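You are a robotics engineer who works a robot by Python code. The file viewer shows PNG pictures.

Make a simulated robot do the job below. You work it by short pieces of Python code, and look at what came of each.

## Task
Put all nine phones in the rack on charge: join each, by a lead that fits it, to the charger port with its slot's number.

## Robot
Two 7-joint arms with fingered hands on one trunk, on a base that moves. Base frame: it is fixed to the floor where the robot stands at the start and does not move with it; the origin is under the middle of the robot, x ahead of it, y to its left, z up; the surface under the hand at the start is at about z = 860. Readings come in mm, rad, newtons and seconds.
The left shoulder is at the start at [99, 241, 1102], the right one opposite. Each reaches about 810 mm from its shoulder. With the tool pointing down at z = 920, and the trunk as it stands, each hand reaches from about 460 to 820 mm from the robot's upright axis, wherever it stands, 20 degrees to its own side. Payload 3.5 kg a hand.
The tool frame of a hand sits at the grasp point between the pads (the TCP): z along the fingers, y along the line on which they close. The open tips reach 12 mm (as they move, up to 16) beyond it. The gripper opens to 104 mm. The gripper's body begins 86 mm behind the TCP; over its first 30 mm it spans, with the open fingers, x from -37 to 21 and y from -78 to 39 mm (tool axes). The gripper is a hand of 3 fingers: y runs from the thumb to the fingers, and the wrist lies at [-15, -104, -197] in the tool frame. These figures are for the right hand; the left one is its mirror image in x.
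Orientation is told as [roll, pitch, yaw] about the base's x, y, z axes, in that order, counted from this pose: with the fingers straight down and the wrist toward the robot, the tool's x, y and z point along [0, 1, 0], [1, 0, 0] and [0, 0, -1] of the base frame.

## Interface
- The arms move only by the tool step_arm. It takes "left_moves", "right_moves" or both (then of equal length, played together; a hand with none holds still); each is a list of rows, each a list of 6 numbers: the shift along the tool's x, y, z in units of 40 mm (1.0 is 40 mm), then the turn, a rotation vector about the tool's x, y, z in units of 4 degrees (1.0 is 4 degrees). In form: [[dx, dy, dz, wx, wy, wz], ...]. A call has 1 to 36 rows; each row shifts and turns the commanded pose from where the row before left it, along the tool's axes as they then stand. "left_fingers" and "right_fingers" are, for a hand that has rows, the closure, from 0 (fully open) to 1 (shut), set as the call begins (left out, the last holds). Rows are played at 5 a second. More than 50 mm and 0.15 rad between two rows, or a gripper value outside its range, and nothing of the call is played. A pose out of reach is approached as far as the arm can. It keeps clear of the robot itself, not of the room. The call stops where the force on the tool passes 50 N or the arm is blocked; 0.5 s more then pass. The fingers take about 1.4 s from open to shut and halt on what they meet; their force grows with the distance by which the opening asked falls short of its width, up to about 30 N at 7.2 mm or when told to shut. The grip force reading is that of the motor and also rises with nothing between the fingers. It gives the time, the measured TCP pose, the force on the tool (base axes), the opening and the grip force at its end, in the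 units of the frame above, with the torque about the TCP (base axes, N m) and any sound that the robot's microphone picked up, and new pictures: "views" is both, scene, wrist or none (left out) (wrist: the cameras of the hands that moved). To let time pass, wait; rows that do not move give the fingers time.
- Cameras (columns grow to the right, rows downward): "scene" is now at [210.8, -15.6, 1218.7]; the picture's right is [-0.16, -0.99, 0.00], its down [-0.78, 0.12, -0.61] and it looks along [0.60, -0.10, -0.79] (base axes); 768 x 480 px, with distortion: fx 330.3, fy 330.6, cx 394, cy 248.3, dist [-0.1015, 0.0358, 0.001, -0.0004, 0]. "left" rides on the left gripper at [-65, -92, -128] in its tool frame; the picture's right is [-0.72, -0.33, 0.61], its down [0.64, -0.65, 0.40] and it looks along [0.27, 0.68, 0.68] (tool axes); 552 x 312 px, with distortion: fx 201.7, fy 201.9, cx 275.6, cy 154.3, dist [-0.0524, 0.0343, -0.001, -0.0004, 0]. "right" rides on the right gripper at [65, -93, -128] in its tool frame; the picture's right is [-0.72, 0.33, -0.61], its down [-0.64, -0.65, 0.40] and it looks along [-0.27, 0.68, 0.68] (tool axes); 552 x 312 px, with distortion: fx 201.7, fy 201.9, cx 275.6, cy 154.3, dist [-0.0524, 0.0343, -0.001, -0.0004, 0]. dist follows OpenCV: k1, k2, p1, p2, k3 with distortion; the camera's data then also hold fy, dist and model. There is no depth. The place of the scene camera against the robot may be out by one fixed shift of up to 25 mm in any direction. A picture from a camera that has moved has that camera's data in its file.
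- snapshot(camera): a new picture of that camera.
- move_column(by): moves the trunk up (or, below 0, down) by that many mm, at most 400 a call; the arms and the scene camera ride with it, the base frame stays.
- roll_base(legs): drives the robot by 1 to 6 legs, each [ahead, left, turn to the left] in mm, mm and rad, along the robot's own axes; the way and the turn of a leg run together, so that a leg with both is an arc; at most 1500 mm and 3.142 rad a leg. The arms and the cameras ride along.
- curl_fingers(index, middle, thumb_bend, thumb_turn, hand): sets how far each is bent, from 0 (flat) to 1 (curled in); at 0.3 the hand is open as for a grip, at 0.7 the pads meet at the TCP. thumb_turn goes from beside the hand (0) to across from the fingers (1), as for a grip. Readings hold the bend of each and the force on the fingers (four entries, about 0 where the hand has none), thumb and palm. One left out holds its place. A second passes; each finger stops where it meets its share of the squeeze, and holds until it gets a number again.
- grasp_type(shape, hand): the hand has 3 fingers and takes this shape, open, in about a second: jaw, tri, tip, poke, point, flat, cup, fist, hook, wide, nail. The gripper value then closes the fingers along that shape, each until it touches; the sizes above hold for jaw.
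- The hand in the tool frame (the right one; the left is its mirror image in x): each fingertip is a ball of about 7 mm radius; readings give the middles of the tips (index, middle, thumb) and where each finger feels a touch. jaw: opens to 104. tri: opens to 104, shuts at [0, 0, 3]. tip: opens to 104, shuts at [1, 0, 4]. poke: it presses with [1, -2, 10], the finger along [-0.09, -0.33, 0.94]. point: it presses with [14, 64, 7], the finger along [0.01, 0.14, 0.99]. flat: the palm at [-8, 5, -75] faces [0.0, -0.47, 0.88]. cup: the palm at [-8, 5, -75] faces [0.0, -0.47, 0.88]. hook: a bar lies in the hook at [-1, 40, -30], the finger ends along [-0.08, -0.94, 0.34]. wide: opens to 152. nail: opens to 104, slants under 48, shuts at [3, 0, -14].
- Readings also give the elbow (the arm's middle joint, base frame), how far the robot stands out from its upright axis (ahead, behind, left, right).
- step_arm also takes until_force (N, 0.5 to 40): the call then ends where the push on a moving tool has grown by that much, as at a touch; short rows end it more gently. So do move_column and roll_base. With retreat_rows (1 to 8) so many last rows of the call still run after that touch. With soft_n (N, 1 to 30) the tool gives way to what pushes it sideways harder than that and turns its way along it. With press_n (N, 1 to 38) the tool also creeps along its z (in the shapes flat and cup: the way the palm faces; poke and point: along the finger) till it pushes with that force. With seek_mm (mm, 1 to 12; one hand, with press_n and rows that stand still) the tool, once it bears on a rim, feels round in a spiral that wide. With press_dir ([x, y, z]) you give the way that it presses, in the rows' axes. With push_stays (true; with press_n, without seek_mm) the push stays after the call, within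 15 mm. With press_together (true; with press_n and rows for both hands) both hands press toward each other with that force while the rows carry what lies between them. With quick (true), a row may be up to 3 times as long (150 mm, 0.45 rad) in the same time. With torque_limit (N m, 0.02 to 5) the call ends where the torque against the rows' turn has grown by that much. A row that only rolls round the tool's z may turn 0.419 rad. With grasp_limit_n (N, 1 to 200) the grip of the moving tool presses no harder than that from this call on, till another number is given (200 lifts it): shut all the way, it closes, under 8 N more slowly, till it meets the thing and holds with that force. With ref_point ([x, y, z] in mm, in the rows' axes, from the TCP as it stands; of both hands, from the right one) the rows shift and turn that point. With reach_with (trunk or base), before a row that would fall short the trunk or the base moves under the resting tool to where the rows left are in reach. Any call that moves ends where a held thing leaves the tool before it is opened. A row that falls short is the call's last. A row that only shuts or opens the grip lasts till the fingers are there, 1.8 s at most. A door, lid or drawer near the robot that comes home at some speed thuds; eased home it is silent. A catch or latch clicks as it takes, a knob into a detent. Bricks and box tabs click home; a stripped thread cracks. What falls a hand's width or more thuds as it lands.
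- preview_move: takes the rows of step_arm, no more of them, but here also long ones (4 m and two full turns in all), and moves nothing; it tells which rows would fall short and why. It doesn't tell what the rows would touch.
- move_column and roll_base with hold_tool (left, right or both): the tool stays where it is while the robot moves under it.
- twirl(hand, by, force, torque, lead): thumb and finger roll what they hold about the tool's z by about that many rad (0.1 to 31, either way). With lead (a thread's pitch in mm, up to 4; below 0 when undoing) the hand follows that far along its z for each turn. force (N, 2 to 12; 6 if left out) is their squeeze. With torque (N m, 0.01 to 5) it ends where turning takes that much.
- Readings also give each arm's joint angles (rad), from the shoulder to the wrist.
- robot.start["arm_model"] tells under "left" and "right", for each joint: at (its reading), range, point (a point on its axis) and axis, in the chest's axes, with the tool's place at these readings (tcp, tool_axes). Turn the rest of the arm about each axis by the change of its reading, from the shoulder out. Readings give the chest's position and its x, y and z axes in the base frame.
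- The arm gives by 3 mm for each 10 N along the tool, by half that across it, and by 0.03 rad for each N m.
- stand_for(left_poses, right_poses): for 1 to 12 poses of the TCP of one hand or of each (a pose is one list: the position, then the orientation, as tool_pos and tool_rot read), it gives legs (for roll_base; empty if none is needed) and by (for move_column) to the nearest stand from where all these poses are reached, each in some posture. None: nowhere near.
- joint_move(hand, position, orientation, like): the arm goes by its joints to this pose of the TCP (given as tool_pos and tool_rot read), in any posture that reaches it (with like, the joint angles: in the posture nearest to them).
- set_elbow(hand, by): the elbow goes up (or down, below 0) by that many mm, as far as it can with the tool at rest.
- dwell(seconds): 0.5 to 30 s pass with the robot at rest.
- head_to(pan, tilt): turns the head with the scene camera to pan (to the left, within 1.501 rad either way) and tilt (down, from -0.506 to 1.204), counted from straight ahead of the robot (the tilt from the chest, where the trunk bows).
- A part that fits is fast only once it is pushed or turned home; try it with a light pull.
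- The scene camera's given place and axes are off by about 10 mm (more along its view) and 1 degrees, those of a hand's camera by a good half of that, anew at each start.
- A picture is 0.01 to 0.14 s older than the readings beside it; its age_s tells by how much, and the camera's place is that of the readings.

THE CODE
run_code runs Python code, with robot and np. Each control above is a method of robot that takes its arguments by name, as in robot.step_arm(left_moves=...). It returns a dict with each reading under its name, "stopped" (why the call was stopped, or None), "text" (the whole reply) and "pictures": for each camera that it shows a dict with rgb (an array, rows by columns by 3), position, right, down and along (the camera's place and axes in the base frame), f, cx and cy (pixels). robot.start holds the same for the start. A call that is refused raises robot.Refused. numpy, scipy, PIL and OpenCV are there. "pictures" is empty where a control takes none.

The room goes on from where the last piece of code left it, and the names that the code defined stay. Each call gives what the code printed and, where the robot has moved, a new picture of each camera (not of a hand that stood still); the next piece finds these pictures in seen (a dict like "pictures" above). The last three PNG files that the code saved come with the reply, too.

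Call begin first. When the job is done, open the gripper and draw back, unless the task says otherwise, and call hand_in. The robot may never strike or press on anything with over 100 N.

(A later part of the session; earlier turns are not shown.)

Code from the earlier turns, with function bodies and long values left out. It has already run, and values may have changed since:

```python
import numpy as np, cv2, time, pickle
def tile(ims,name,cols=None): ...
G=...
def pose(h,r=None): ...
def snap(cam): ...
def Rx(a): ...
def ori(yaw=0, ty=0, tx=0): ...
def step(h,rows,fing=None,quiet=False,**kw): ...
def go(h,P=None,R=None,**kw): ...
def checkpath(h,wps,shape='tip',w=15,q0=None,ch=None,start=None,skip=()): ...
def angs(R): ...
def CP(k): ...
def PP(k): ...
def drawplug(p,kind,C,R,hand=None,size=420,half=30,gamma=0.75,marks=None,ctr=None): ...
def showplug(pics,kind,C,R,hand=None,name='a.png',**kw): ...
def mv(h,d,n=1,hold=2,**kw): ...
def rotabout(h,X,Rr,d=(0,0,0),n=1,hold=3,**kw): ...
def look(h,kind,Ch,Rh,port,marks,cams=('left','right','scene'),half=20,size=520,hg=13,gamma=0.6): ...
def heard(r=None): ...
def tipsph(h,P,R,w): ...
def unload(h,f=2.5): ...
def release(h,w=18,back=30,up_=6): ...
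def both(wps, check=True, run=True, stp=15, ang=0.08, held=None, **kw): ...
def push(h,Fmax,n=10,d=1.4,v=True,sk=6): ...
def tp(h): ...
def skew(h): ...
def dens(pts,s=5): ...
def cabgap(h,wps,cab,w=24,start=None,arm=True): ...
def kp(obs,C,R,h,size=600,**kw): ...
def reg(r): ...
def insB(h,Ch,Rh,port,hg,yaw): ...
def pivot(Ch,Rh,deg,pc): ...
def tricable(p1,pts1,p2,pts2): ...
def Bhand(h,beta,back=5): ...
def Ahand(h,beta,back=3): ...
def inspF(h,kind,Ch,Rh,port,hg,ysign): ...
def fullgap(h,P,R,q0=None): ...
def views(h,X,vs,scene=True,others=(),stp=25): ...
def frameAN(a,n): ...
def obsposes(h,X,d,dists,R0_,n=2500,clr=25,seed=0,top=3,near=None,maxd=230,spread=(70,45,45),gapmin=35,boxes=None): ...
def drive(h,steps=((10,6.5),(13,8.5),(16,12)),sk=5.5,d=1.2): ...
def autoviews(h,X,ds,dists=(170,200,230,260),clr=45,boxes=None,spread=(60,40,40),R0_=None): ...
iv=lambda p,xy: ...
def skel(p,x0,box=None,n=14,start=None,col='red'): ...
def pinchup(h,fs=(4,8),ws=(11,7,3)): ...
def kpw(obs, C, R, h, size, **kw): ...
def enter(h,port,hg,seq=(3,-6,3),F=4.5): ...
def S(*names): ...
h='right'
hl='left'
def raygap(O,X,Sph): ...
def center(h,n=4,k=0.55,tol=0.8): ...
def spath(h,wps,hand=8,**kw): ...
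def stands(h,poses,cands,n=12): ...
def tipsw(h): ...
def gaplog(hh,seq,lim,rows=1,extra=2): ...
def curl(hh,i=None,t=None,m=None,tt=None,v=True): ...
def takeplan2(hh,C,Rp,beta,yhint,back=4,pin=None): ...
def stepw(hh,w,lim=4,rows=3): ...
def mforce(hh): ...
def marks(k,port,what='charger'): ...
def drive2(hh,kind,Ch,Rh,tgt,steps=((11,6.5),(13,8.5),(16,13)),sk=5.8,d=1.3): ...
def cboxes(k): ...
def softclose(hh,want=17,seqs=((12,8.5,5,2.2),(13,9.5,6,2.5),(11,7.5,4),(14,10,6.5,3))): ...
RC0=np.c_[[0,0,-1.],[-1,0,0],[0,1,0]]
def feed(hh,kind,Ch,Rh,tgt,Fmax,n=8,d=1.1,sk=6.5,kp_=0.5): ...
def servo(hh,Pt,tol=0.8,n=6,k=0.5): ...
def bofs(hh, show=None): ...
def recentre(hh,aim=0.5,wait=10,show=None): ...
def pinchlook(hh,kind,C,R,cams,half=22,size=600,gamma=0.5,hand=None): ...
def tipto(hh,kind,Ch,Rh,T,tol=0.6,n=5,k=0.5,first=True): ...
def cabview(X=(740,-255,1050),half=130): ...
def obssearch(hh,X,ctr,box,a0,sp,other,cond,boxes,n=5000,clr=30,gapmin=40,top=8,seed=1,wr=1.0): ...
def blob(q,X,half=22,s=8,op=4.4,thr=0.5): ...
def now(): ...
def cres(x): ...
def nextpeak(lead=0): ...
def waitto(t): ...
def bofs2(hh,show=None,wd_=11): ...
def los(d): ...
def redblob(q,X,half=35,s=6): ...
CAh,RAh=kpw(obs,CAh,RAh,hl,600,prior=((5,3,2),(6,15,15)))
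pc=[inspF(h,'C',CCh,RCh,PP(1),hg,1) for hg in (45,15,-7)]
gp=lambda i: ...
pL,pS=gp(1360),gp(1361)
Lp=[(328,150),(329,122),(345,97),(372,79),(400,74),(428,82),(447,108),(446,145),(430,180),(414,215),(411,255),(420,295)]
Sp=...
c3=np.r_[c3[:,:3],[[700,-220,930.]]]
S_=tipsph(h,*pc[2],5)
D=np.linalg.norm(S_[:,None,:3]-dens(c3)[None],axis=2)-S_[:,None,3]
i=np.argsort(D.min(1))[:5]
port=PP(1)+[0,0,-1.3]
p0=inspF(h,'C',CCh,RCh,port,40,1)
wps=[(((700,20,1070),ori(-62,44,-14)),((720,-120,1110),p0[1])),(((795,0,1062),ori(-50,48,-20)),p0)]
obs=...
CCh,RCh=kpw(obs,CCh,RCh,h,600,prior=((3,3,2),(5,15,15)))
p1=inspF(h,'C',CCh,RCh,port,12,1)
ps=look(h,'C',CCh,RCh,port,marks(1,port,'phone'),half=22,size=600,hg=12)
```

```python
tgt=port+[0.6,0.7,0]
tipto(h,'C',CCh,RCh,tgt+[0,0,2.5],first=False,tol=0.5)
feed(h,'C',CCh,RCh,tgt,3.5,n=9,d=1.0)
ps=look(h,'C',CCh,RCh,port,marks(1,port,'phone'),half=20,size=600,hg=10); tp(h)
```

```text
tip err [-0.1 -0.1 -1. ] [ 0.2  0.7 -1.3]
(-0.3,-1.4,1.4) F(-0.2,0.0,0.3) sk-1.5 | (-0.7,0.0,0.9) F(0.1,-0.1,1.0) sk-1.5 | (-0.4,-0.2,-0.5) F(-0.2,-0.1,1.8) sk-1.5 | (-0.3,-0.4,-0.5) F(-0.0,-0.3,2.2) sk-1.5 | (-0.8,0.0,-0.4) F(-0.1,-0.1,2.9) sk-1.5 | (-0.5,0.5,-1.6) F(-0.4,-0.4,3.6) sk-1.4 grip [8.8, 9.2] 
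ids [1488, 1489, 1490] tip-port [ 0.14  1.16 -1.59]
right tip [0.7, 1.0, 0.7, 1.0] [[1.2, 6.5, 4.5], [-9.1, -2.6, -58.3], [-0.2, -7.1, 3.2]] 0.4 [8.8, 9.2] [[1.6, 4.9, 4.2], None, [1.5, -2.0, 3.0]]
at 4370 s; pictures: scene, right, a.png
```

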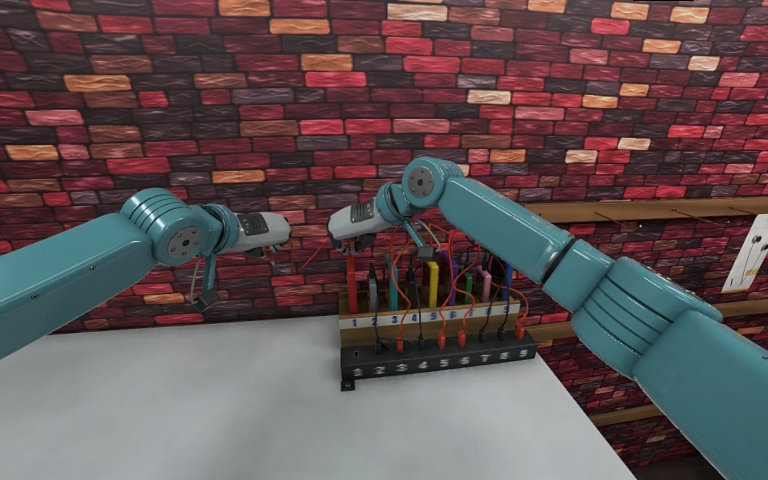

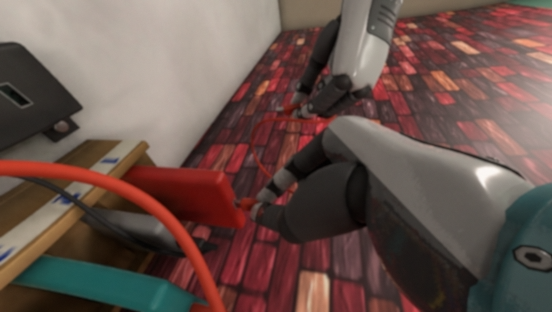

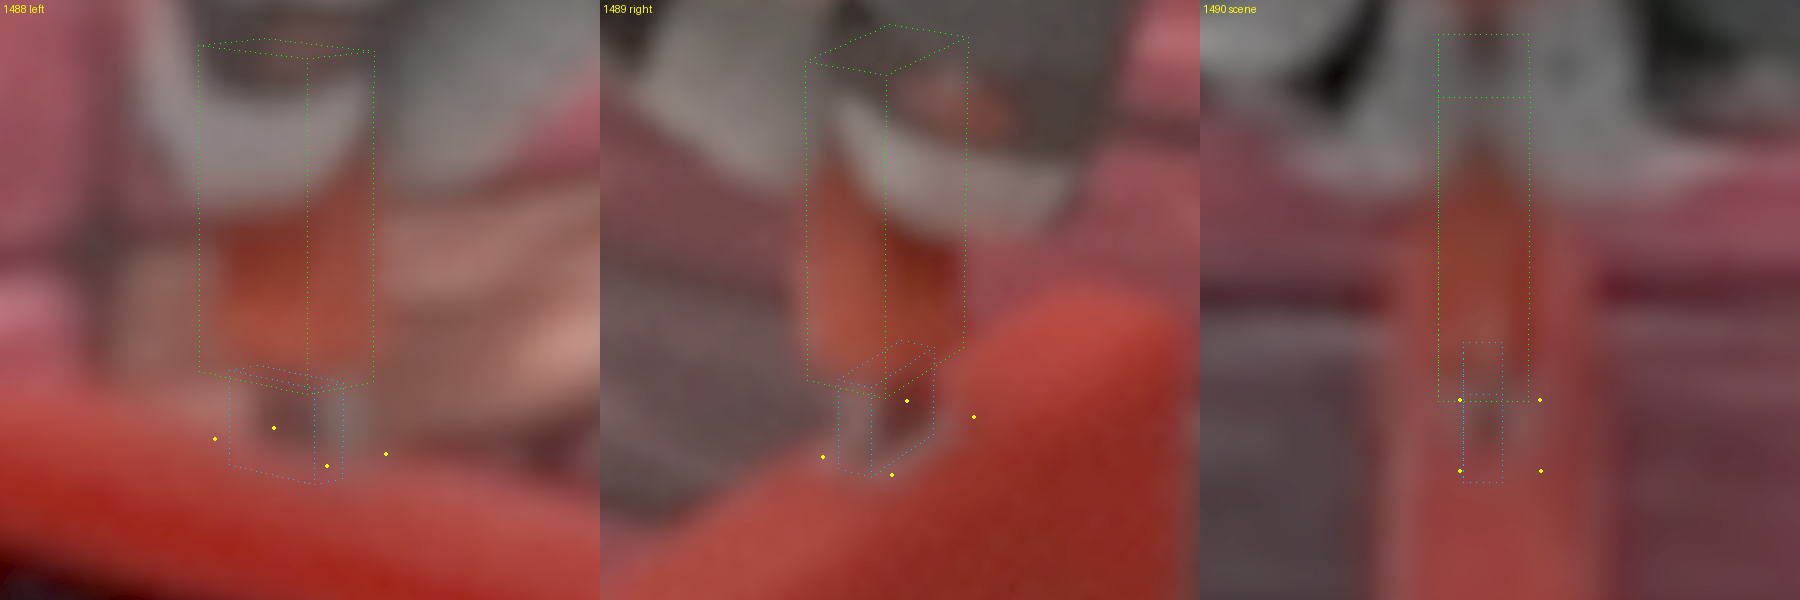

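```python
tgt2=port+[0.1,0.8,0]
ok=drive2(h,'C',CCh,RCh,tgt2,steps=((11,6.5),(13,8.5)),sk=5)
print(ok); ps=look(h,'C',CCh,RCh,port,marks(1,port,'phone'),half=20,size=600,hg=10); tp(h)
```

```text
(1.5,1.3,-1.5) F(-0.5,0.4,4.4) sk-0.9 | (-0.7,-0.2,-3.1) F(-0.3,0.5,5.2) sk-0.9 | (-0.8,-0.4,-3.5) F(-0.3,0.7,6.2) sk-0.9 | (-0.8,1.5,-2.5) F(-0.5,0.5,7.5) sk-0.9 grip [10.8, 11.6] 
(-0.2,0.2,-4.0) F(-1.6,0.4,8.2) sk-0.1 | (0.3,0.6,-3.4) F(-1.8,0.7,9.9) sk-0.1 grip [12.3, 13.5] 
False
ids [1491, 1492, 1493] tip-port [ 0.39  1.44 -3.38]
right tip [0.69, 1.0, 0.7, 1.0] [[0.4, 6.8, 4.7], [-9.1, -2.6, -58.3], [0.3, -5.4, 1.8]] 0.0 [12.3, 13.5] [[1.0, 6.1, 4.1], None, [0.1, -2.4, 2.8]]
at 4377 s; pictures: scene, right, a.png
```

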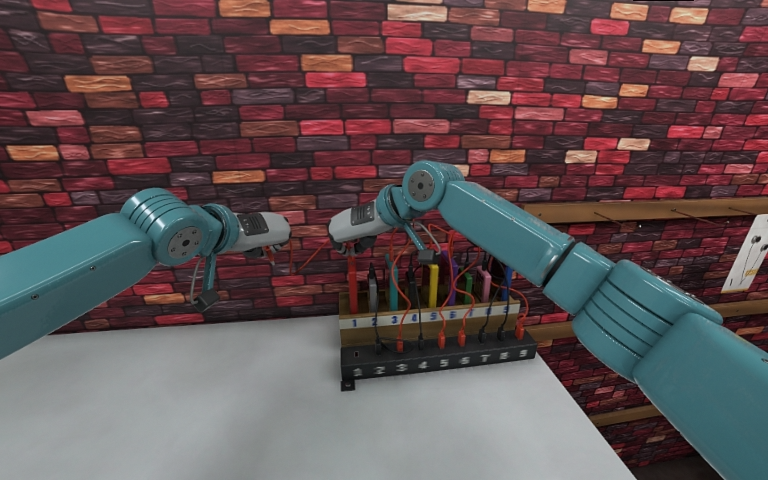

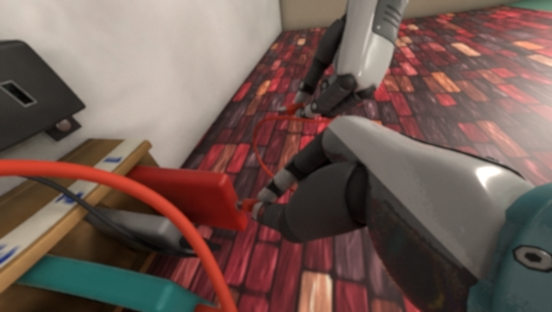

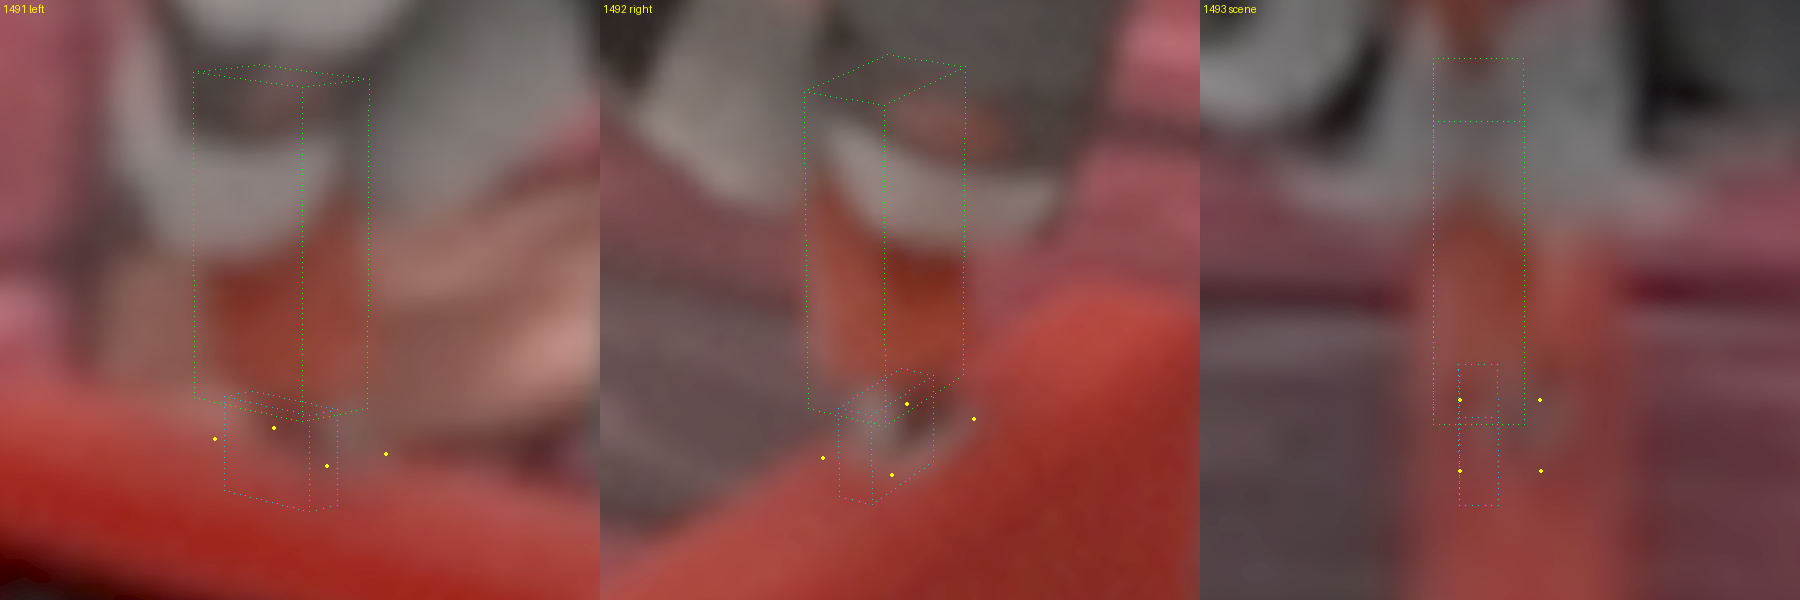

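```python
Xs=port+[0,-1.3,0]
rotabout(h,Xs,Rx(4),d=(-0.8,0,0.8),n=2); print(mforce(h),skew(h),heard())
rotabout(h,Xs,Rx(4),d=(-0.6,0,0.0),n=2); print(mforce(h),skew(h),heard())
ps=look(h,'C',CCh,RCh,port,marks(1,port,'phone'),half=20,size=600,hg=10); tp(h)
```

```text
[-1.09  0.23  8.41] -0.10000000000000003 []
[-0.78  0.08  8.42] -0.10000000000000003 []
ids [1494, 1495, 1496] tip-port [-0.22  1.45 -4.46]
right tip [0.69, 1.0, 0.7, 1.0] [[0.4, 6.8, 4.7], [-9.1, -2.6, -58.3], [0.3, -5.4, 1.8]] 0.0 [12.5, 11.9] [[0.4, 6.8, 4.4], None, [0.1, -1.0, 3.1]]
at 4379 s; pictures: scene, right, a.png
```

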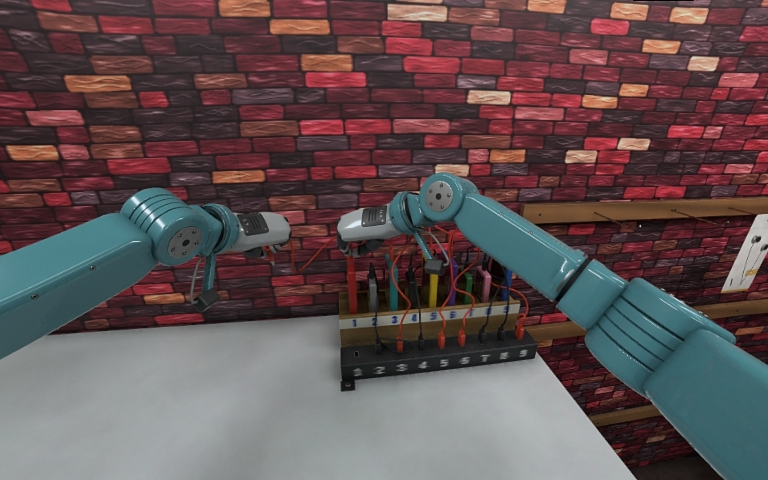

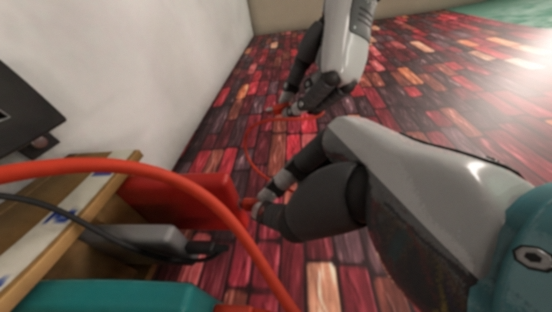

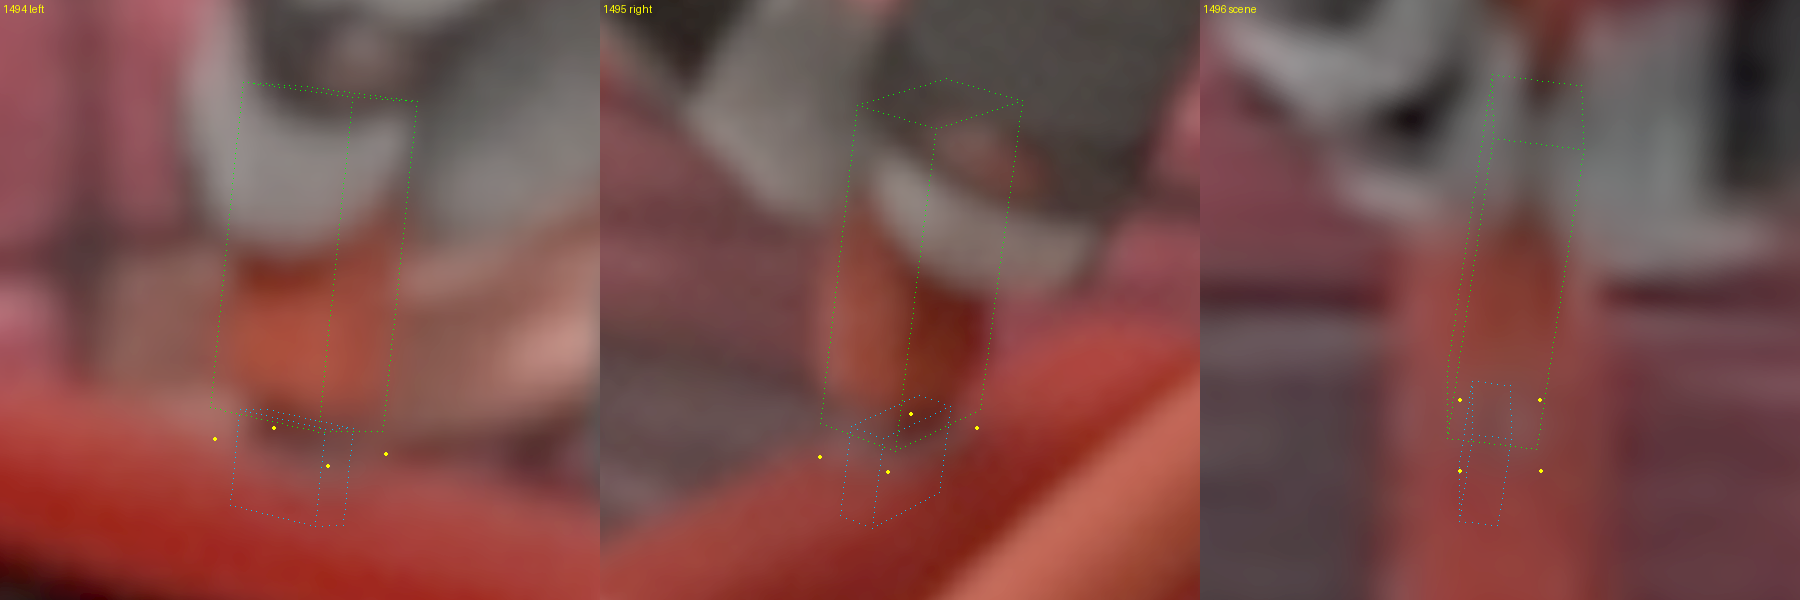

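```python
step(h,[[0]*6]*3,fing=1.0,grasp_limit_n=15,quiet=True); ok=bool(heard()); print(ok,skew(h))
if not ok and abs(skew(h))<5: ok=push(h,12.5,n=6,d=1.2,sk=5.5)
ps=look(h,'C',CCh,RCh,port,marks(1,port,'phone'),half=20,size=600,hg=10); tp(h)
```

```text
False 1.2000000000000002
z1046.0 F(-0.3,-0.8,10.1) sk(1.2,-2.0) | z1045.8 F(-1.4,-0.8,11.5) sk(1.2,-2.0) | z1046.2 F(-2.6,-0.5,11.9) sk(-0.2,-2.8) | z1045.9 F(-2.3,-0.2,12.0) sk(-0.2,-2.8) | z1041.7 F(-0.4,-0.0,10.6) sk(-0.2,-2.8)['heard: snap'] grip [15.2, 14.2] 
ids [1497, 1498, 1499] tip-port [-1.97  0.67 -9.04]
right tip [0.7, 1.0, 0.7, 1.0] [[0.4, 6.8, 4.7], [-9.1, -2.6, -58.3], [0.2, -5.2, 1.9]] 0.9 [15.2, 14.2] [[1.5, 4.1, 3.2], None, [1.1, -1.9, 2.2]]
at 4384 s; pictures: scene, right, a.png
```

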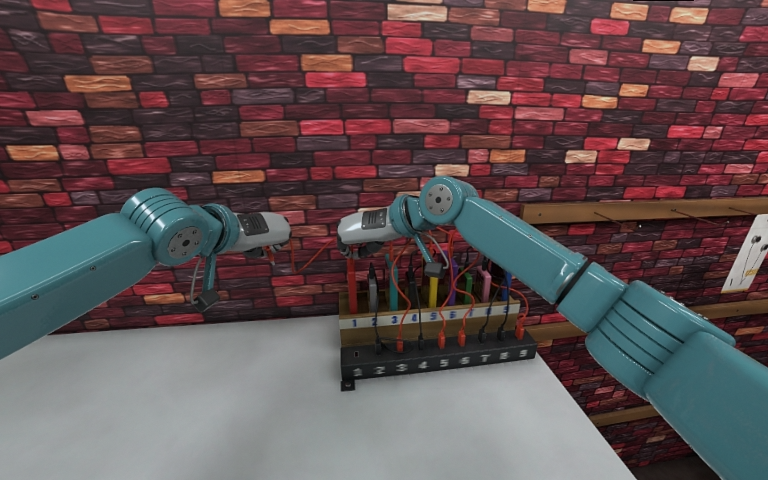

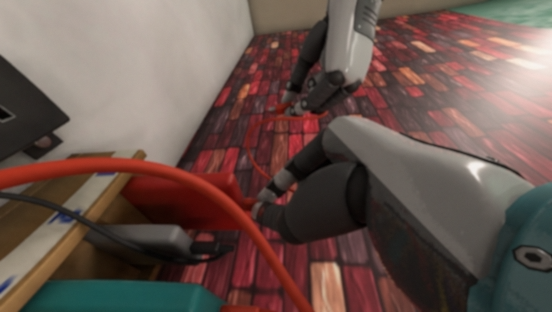

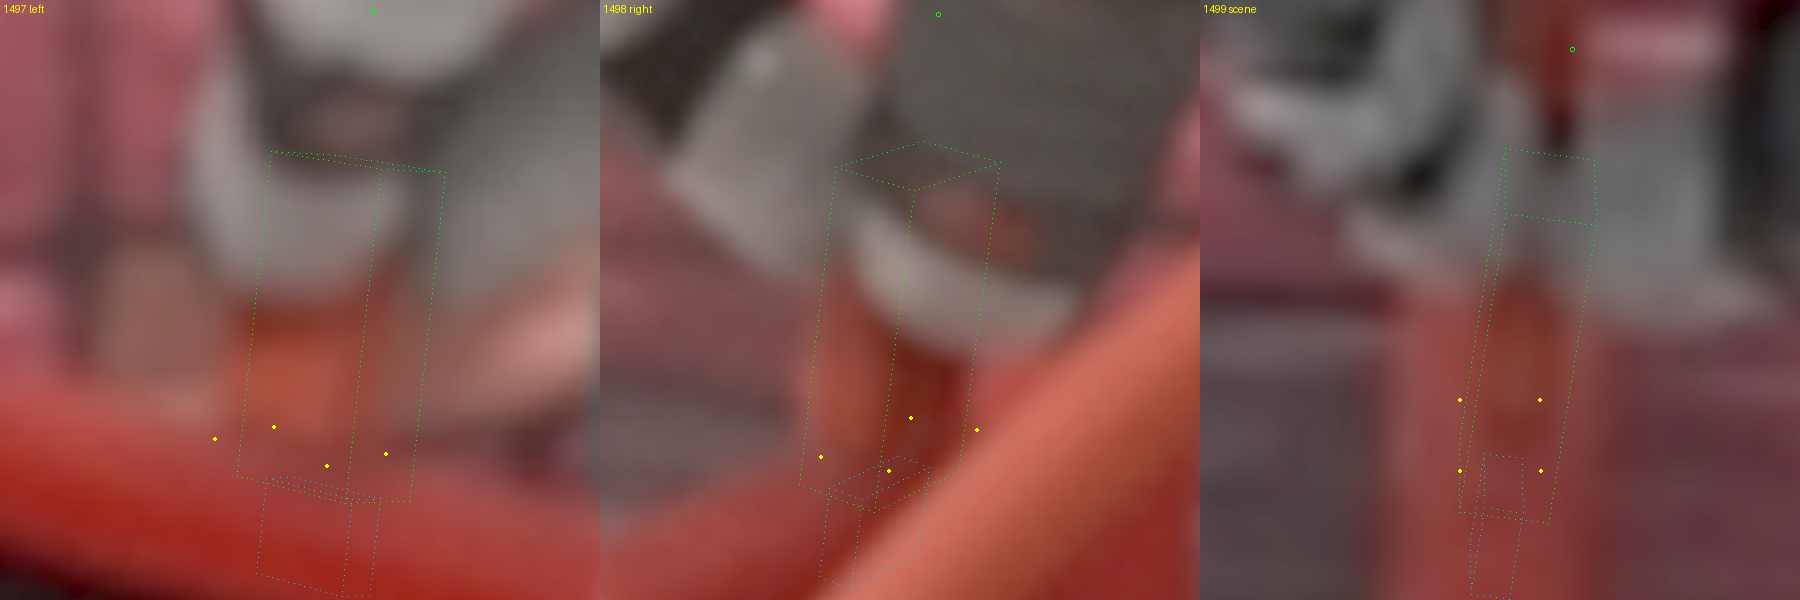

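```python
push(h,12.5,n=3,d=1.1,sk=6)
release(h,w=20,back=28,up_=10)
ps=[snap(c) for c in ('left','right','scene')]
tile([drawplug(q,None,port+[0,0,12],RC0,None,half=26,size=600,marks=marks(1,port,'phone'),gamma=0.7) for q in ps],'a.png')
```

```text
z1041.4 F(-0.7,-0.9,11.2) sk(-0.2,-2.8) | z1041.4 F(-0.6,0.2,12.3) sk(-1.0,-3.9) | z1041.8 F(0.8,-0.1,13.2) sk(-1.8,-2.3) grip [14.8, 14.0] 
unloaded [0.06 1.26 1.  ]
t4393 r P[ 782.3 -153.7 1072.3] F[-0.1  0.7 -0.7] w20.2 ff(0.0, 0.0, 0.0) | stops so far: 1 err 1.8 mm 0.0 deg
at 4393 s; pictures: scene, right, a.png
```

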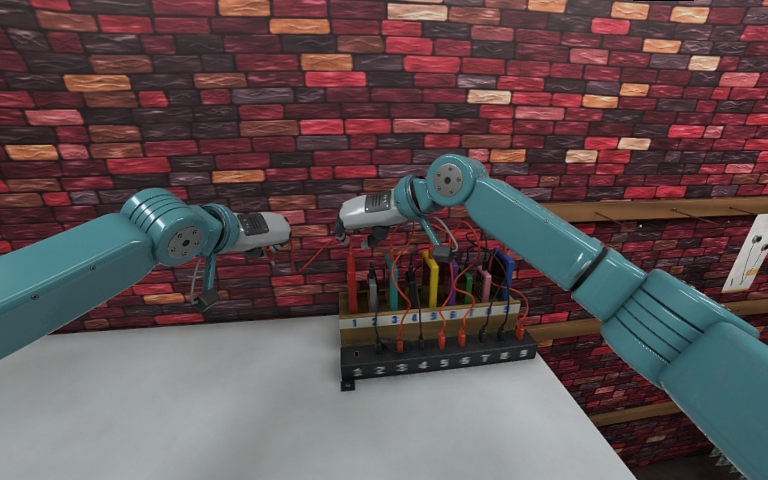

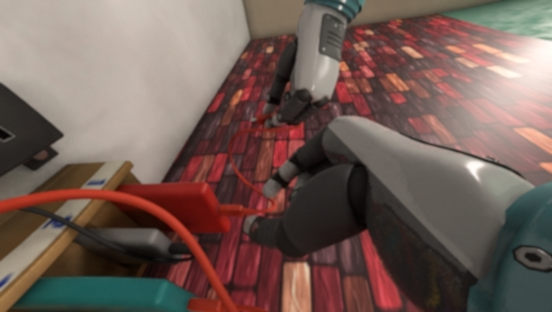

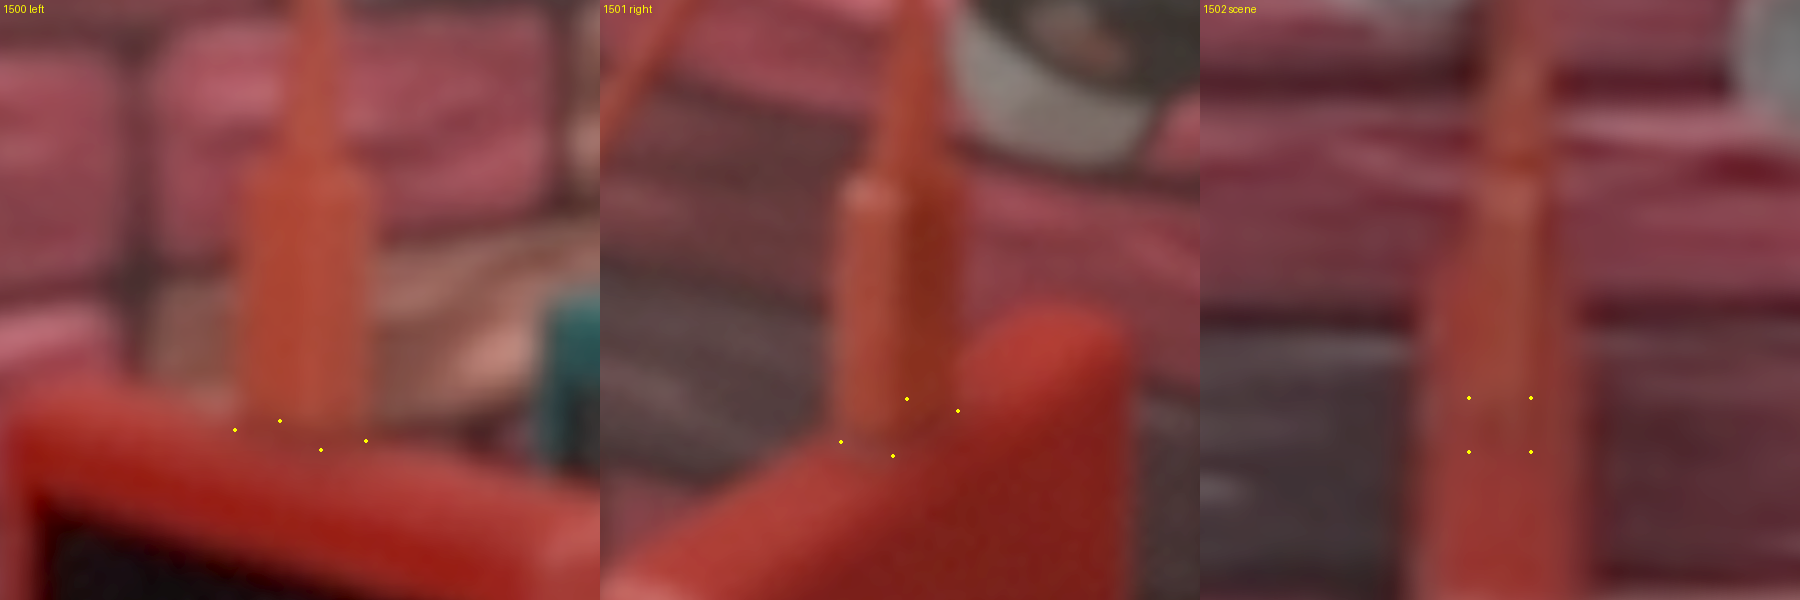

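```python
P,R_=pose(h); go(h,P+[-45,0,22],R_,stp=8,until_force=2.5); go(h,(660,-190,1110),ori(78,-35,-8),stp=12,until_force=2.5)
port=CP(1)+[0,1,0]
pob=(np.array([618,-272,988.]),ori(55,-25,-34)); pA=inspF(hl,'A',CAh,RAh,port,30,-1)
print(cabgap(h,[((600,-250,1060),ori(65,-26,-20)),pob],c3,w=20))
wps=[(((740,-25,1050),ori(-62,48,-14)),((600,-250,1060),ori(65,-26,-20))),(((680,-100,1005),ori(-80,49,-9)),pob),(pA,None)]
both(wps,stp=12); servo(hl,pA[0]); print(mforce(hl)); tp(hl)
ps=look(hl,'A',CAh,RAh,port+[0,0,36],None,half=26,size=600)
```

```text
t4396 r P[ 737.2 -155.3 1095.1] F[-0.7  0.1 -0.1] w20.2 ff(0.0, 0.0, 0.1) | stops so far: 1 err 1.9 mm 0.1 deg
t4400 r P[ 660.9 -189.1 1109.6] F[0.3 0.1 0.2] w20.2 ff(0.0, 0.0, 0.1) | stops so far: 1 err 1.3 mm 0.4 deg
[(61.7, 47), (80.9, 46)]
{'gap': 70.6, 'len': 265, 'err': 0.1, 'clr': (53.7, 'charger', 28, 'left')}
t4405 l P[ 698.2 -143.8  954.1] F[ 0.5  0.  -0.2] w3.7 ff(8.6, 0.1, 8.8) | stops so far: 1 err 1.0
t4405 r P[ 617.  -272.5  988.8] F[-0.6 -0.1  0.3] w20.2 ff(0.0, 0.1, 0.0) | stops so far: 1 err 1.4
servo 2 [ 0.1 -0.4 -0.2]
[-0.04 -0.19 -0.18]
left tip [0.69, 1.0, 0.68, 1.0] [[-1.2, 7.9, 3.8], [9.2, -2.2, -58.8], [0.2, -10.0, 2.9]] 3.7 [8.8, 8.8] [[-1.3, 4.0, 4.6], None, [-0.2, -4.4, 3.3]]
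ids [1503, 1504, 1505] tip-port [ 0.05 -0.4  -6.25]
at 4407 s; pictures: scene, right, left, a.png
```

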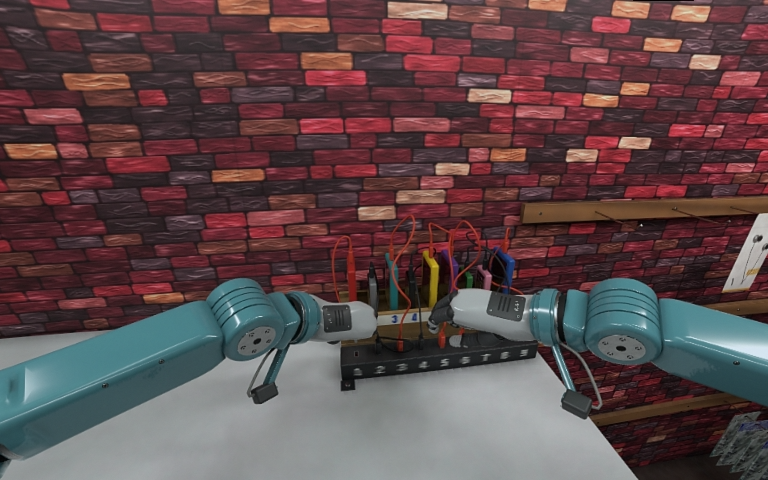

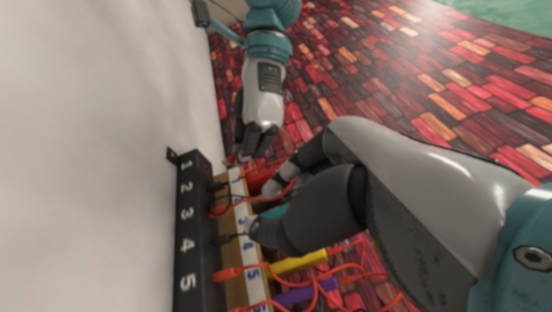

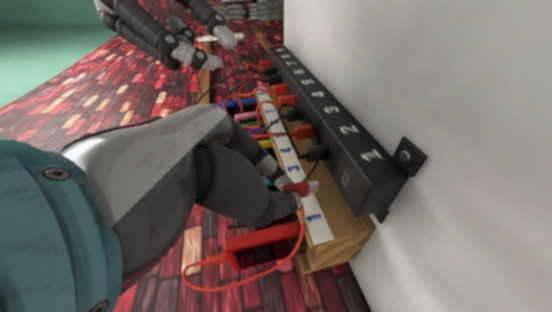

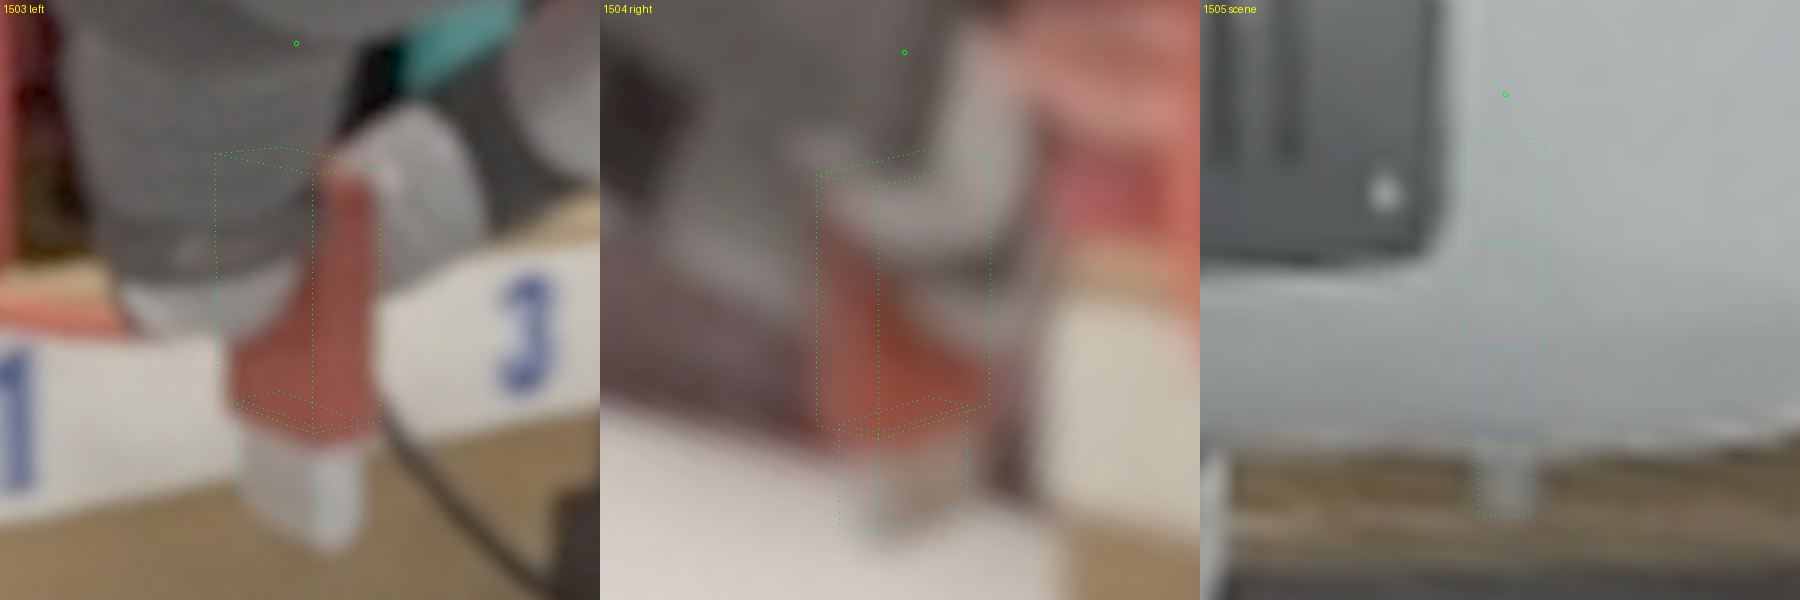

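```python
CAh=CAh+RAh[:,0]*1.5
tipto(hl,'A',CAh,RAh,port+[0,0,5])
ps=look(hl,'A',CAh,RAh,port,marks(1,port,'charger'),cams=('left','right'),half=22,size=600,hg=8)
```

```text
tip err [-0.5 -0.1  0.2] [0.1 0.7 0.7]
ids [1506, 1507] tip-port [-0.51 -0.14  5.16]
at 4413 s; pictures: scene, left, a.png
```

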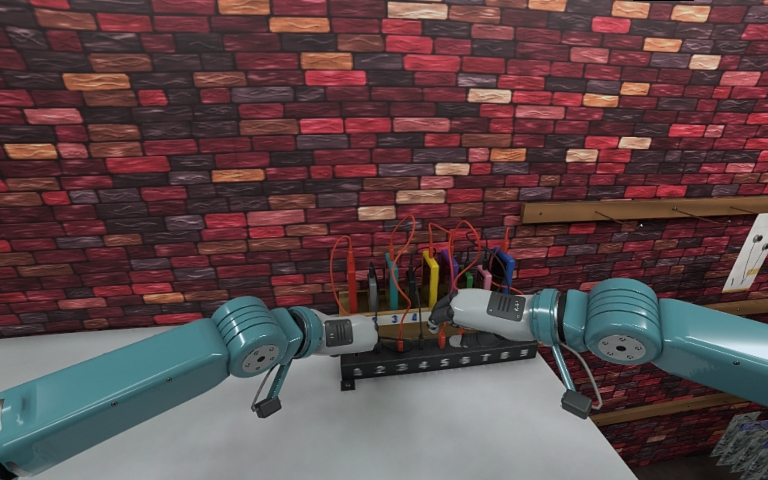

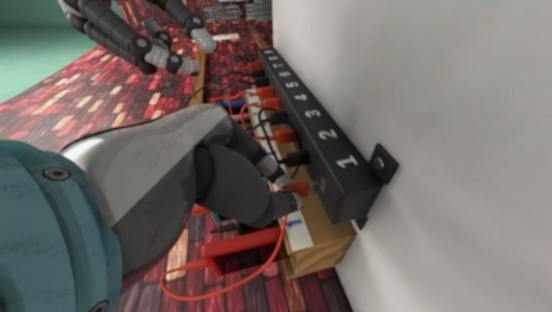

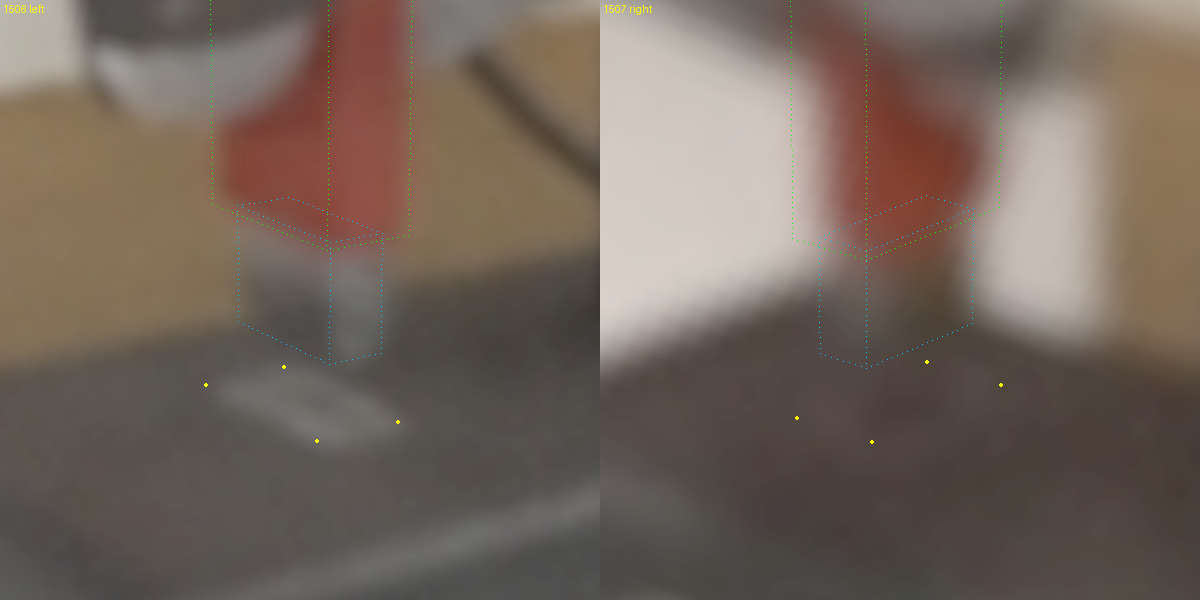

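```python
tgt=port+[-0.2,0.2,0]
feed(hl,'A',CAh,RAh,tgt,4.5,n=12,d=1.1)
if abs(skew(hl))<4: ok=drive2(hl,'A',CAh,RAh,tgt+[-0.5,0,0],steps=((12,8),),sk=4.5)
ps=look(hl,'A',CAh,RAh,port,marks(1,port,'charger'),cams=('left','right'),half=22,size=600,hg=10); tp(hl)
```

```text
(-0.5,0.8,5.1) F(0.1,0.2,-0.1) sk-1.4 | (-0.0,-0.8,3.7) F(-0.4,0.1,-0.2) sk-1.4 | (1.3,0.8,2.1) F(0.2,-0.0,-0.1) sk-1.4 | (0.6,-0.9,-0.3) F(0.2,0.2,0.2) sk-1.4 | (-0.5,-1.1,1.3) F(-0.2,-0.1,1.5) sk-1.4 | (-0.9,-1.1,1.1) F(-0.4,-0.3,2.5) sk-1.4 | (-0.5,-0.8,1.0) F(-0.8,-0.2,3.5) sk-1.4 | (-0.2,-0.5,0.8) F(-1.0,-0.9,5.3) sk-1.5 grip [9.8, 9.0] 
(0.6,-0.4,-0.7) F(-1.7,-1.2,6.3) sk-3.7 | (-0.0,-0.4,-2.2) F(-2.0,-1.0,7.5) sk-4.8 grip [11.6, 11.0] 
ids [1508, 1509] tip-port [-0.71 -0.18 -2.24]
left tip [0.68, 1.0, 0.69, 1.0] [[-3.6, 9.2, 4.7], [9.2, -2.2, -58.8], [1.2, -8.0, 2.4]] 2.3 [11.6, 11.0] [[-2.6, 4.1, 4.1], None, [1.4, -3.2, 2.4]]
at 4424 s; pictures: scene, left, a.png
```

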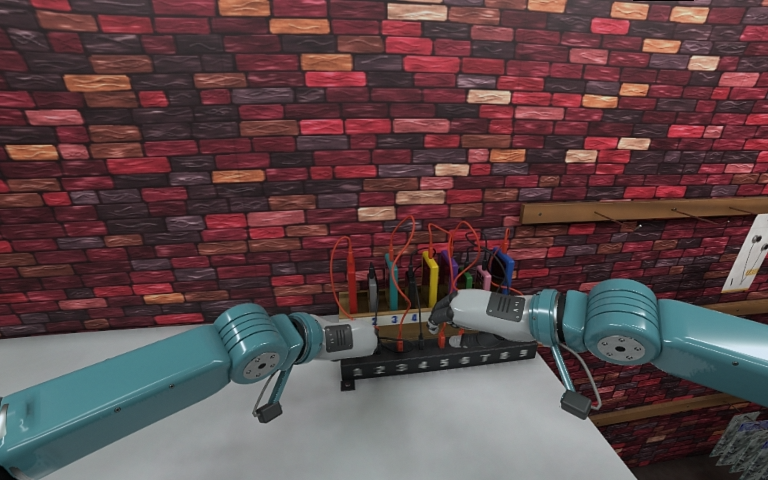

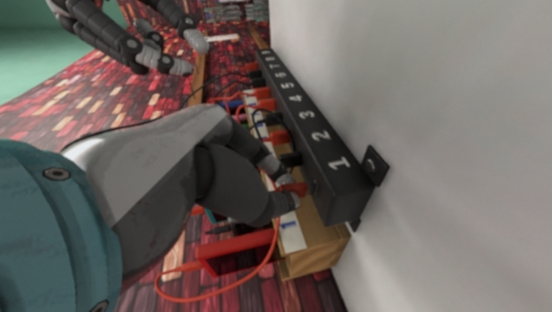

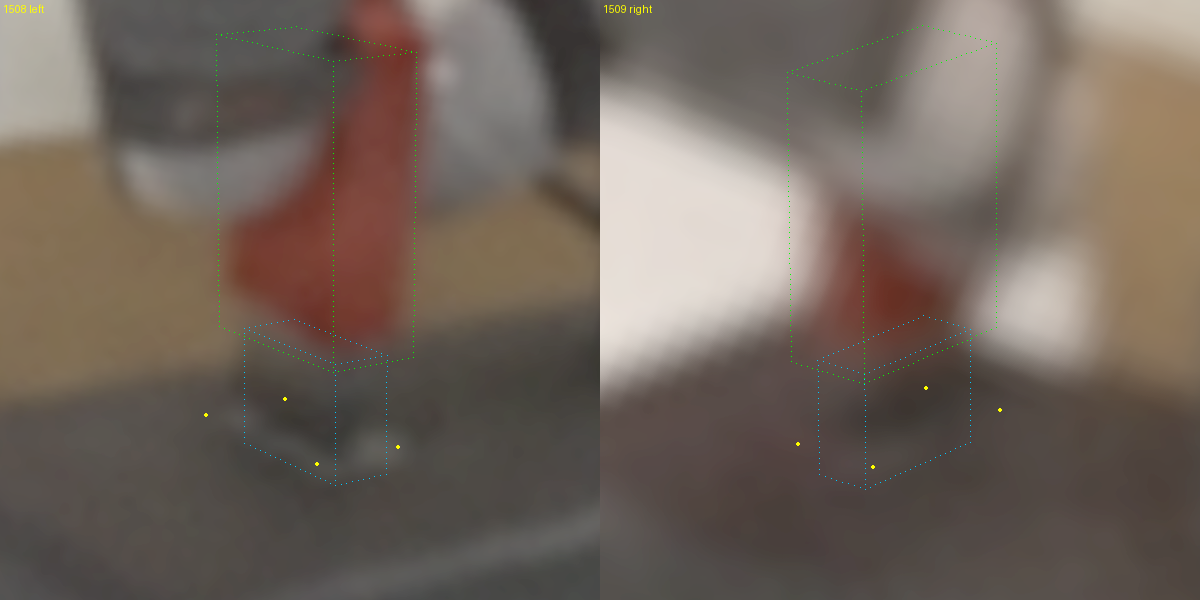

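```python
step(hl,[[0]*6]*2,fing=1.0,grasp_limit_n=10,quiet=True)
mv(hl,(-0.5,0,2.2),hold=3); print(mforce(hl),skew(hl))
rotabout(hl,port,Rx(-3.5),n=2); print(mforce(hl),skew(hl))
rotabout(hl,port,Rx(-3.5),n=2); print(mforce(hl),skew(hl))
ps=look(hl,'A',CAh,RAh,port,marks(1,port,'charger'),cams=('left','right'),half=22,size=600,hg=10,gamma=0.5); tp(hl)
```

```text
[-1.31 -0.33  3.14] -2.2
[-1.01  0.01  3.58] -2.2
[-1.54 -0.2   3.93] -2.2
ids [1510, 1511] tip-port [-1.1   0.66 -2.39]
left tip [0.68, 1.0, 0.69, 1.0] [[-0.1, 8.2, 4.2], [9.2, -2.2, -58.8], [2.1, -9.1, 3.0]] 2.0 [11.3, 10.7] [[-0.5, 4.0, 3.2], None, [2.2, -2.7, 3.6]]
at 4428 s; pictures: scene, left, a.png
```

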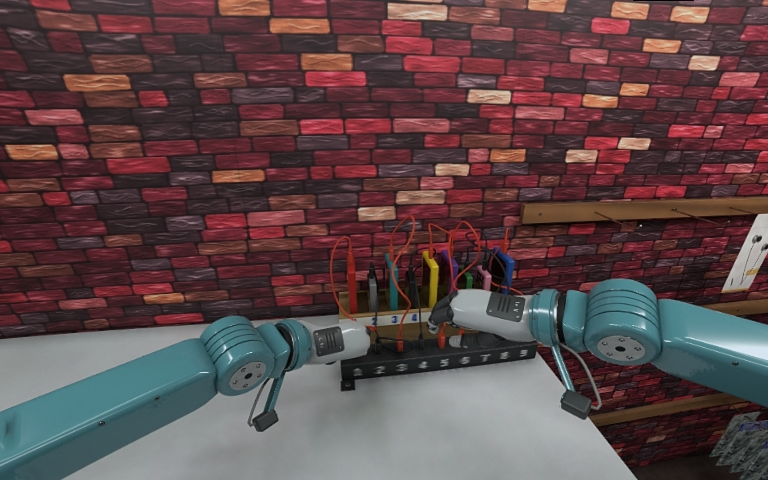

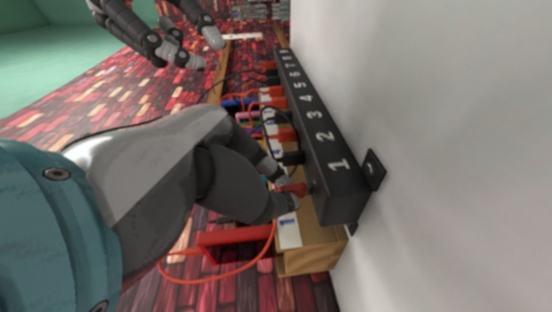

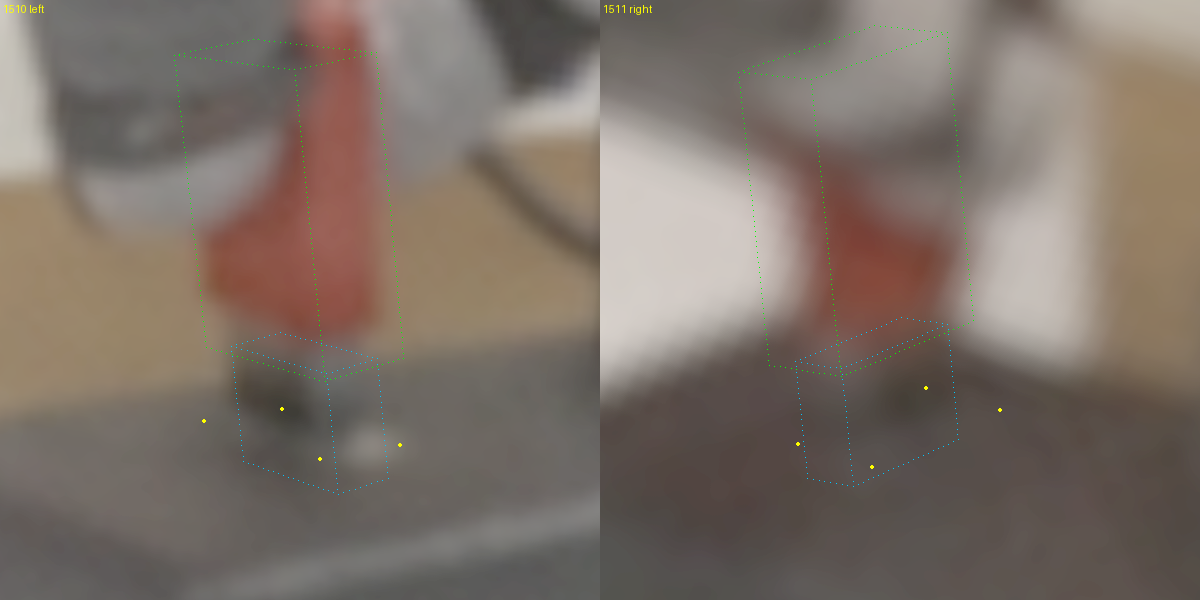

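```python
unload(hl,1.0); mv(hl,(0,0,4.5),hold=4); print(mforce(hl))
ps=look(hl,'A',CAh,RAh,port,marks(1,port,'charger'),cams=('left','right','scene'),half=24,size=600,hg=14,gamma=0.5); tp(hl)
```

```text
unloaded [0.58 0.16 0.4 ]
[ 0.02 -0.2   0.18]
ids [1512, 1513, 1514] tip-port [-1.16  0.53  4.41]
left tip [0.68, 1.0, 0.69, 1.0] [[-0.1, 8.2, 4.2], [9.2, -2.2, -58.8], [2.1, -9.1, 3.0]] 1.9 [10.4, 10.4] [[0.0, 3.5, 3.3], None, [0.5, -3.8, 2.9]]
at 4432 s; pictures: scene, left, a.png
```

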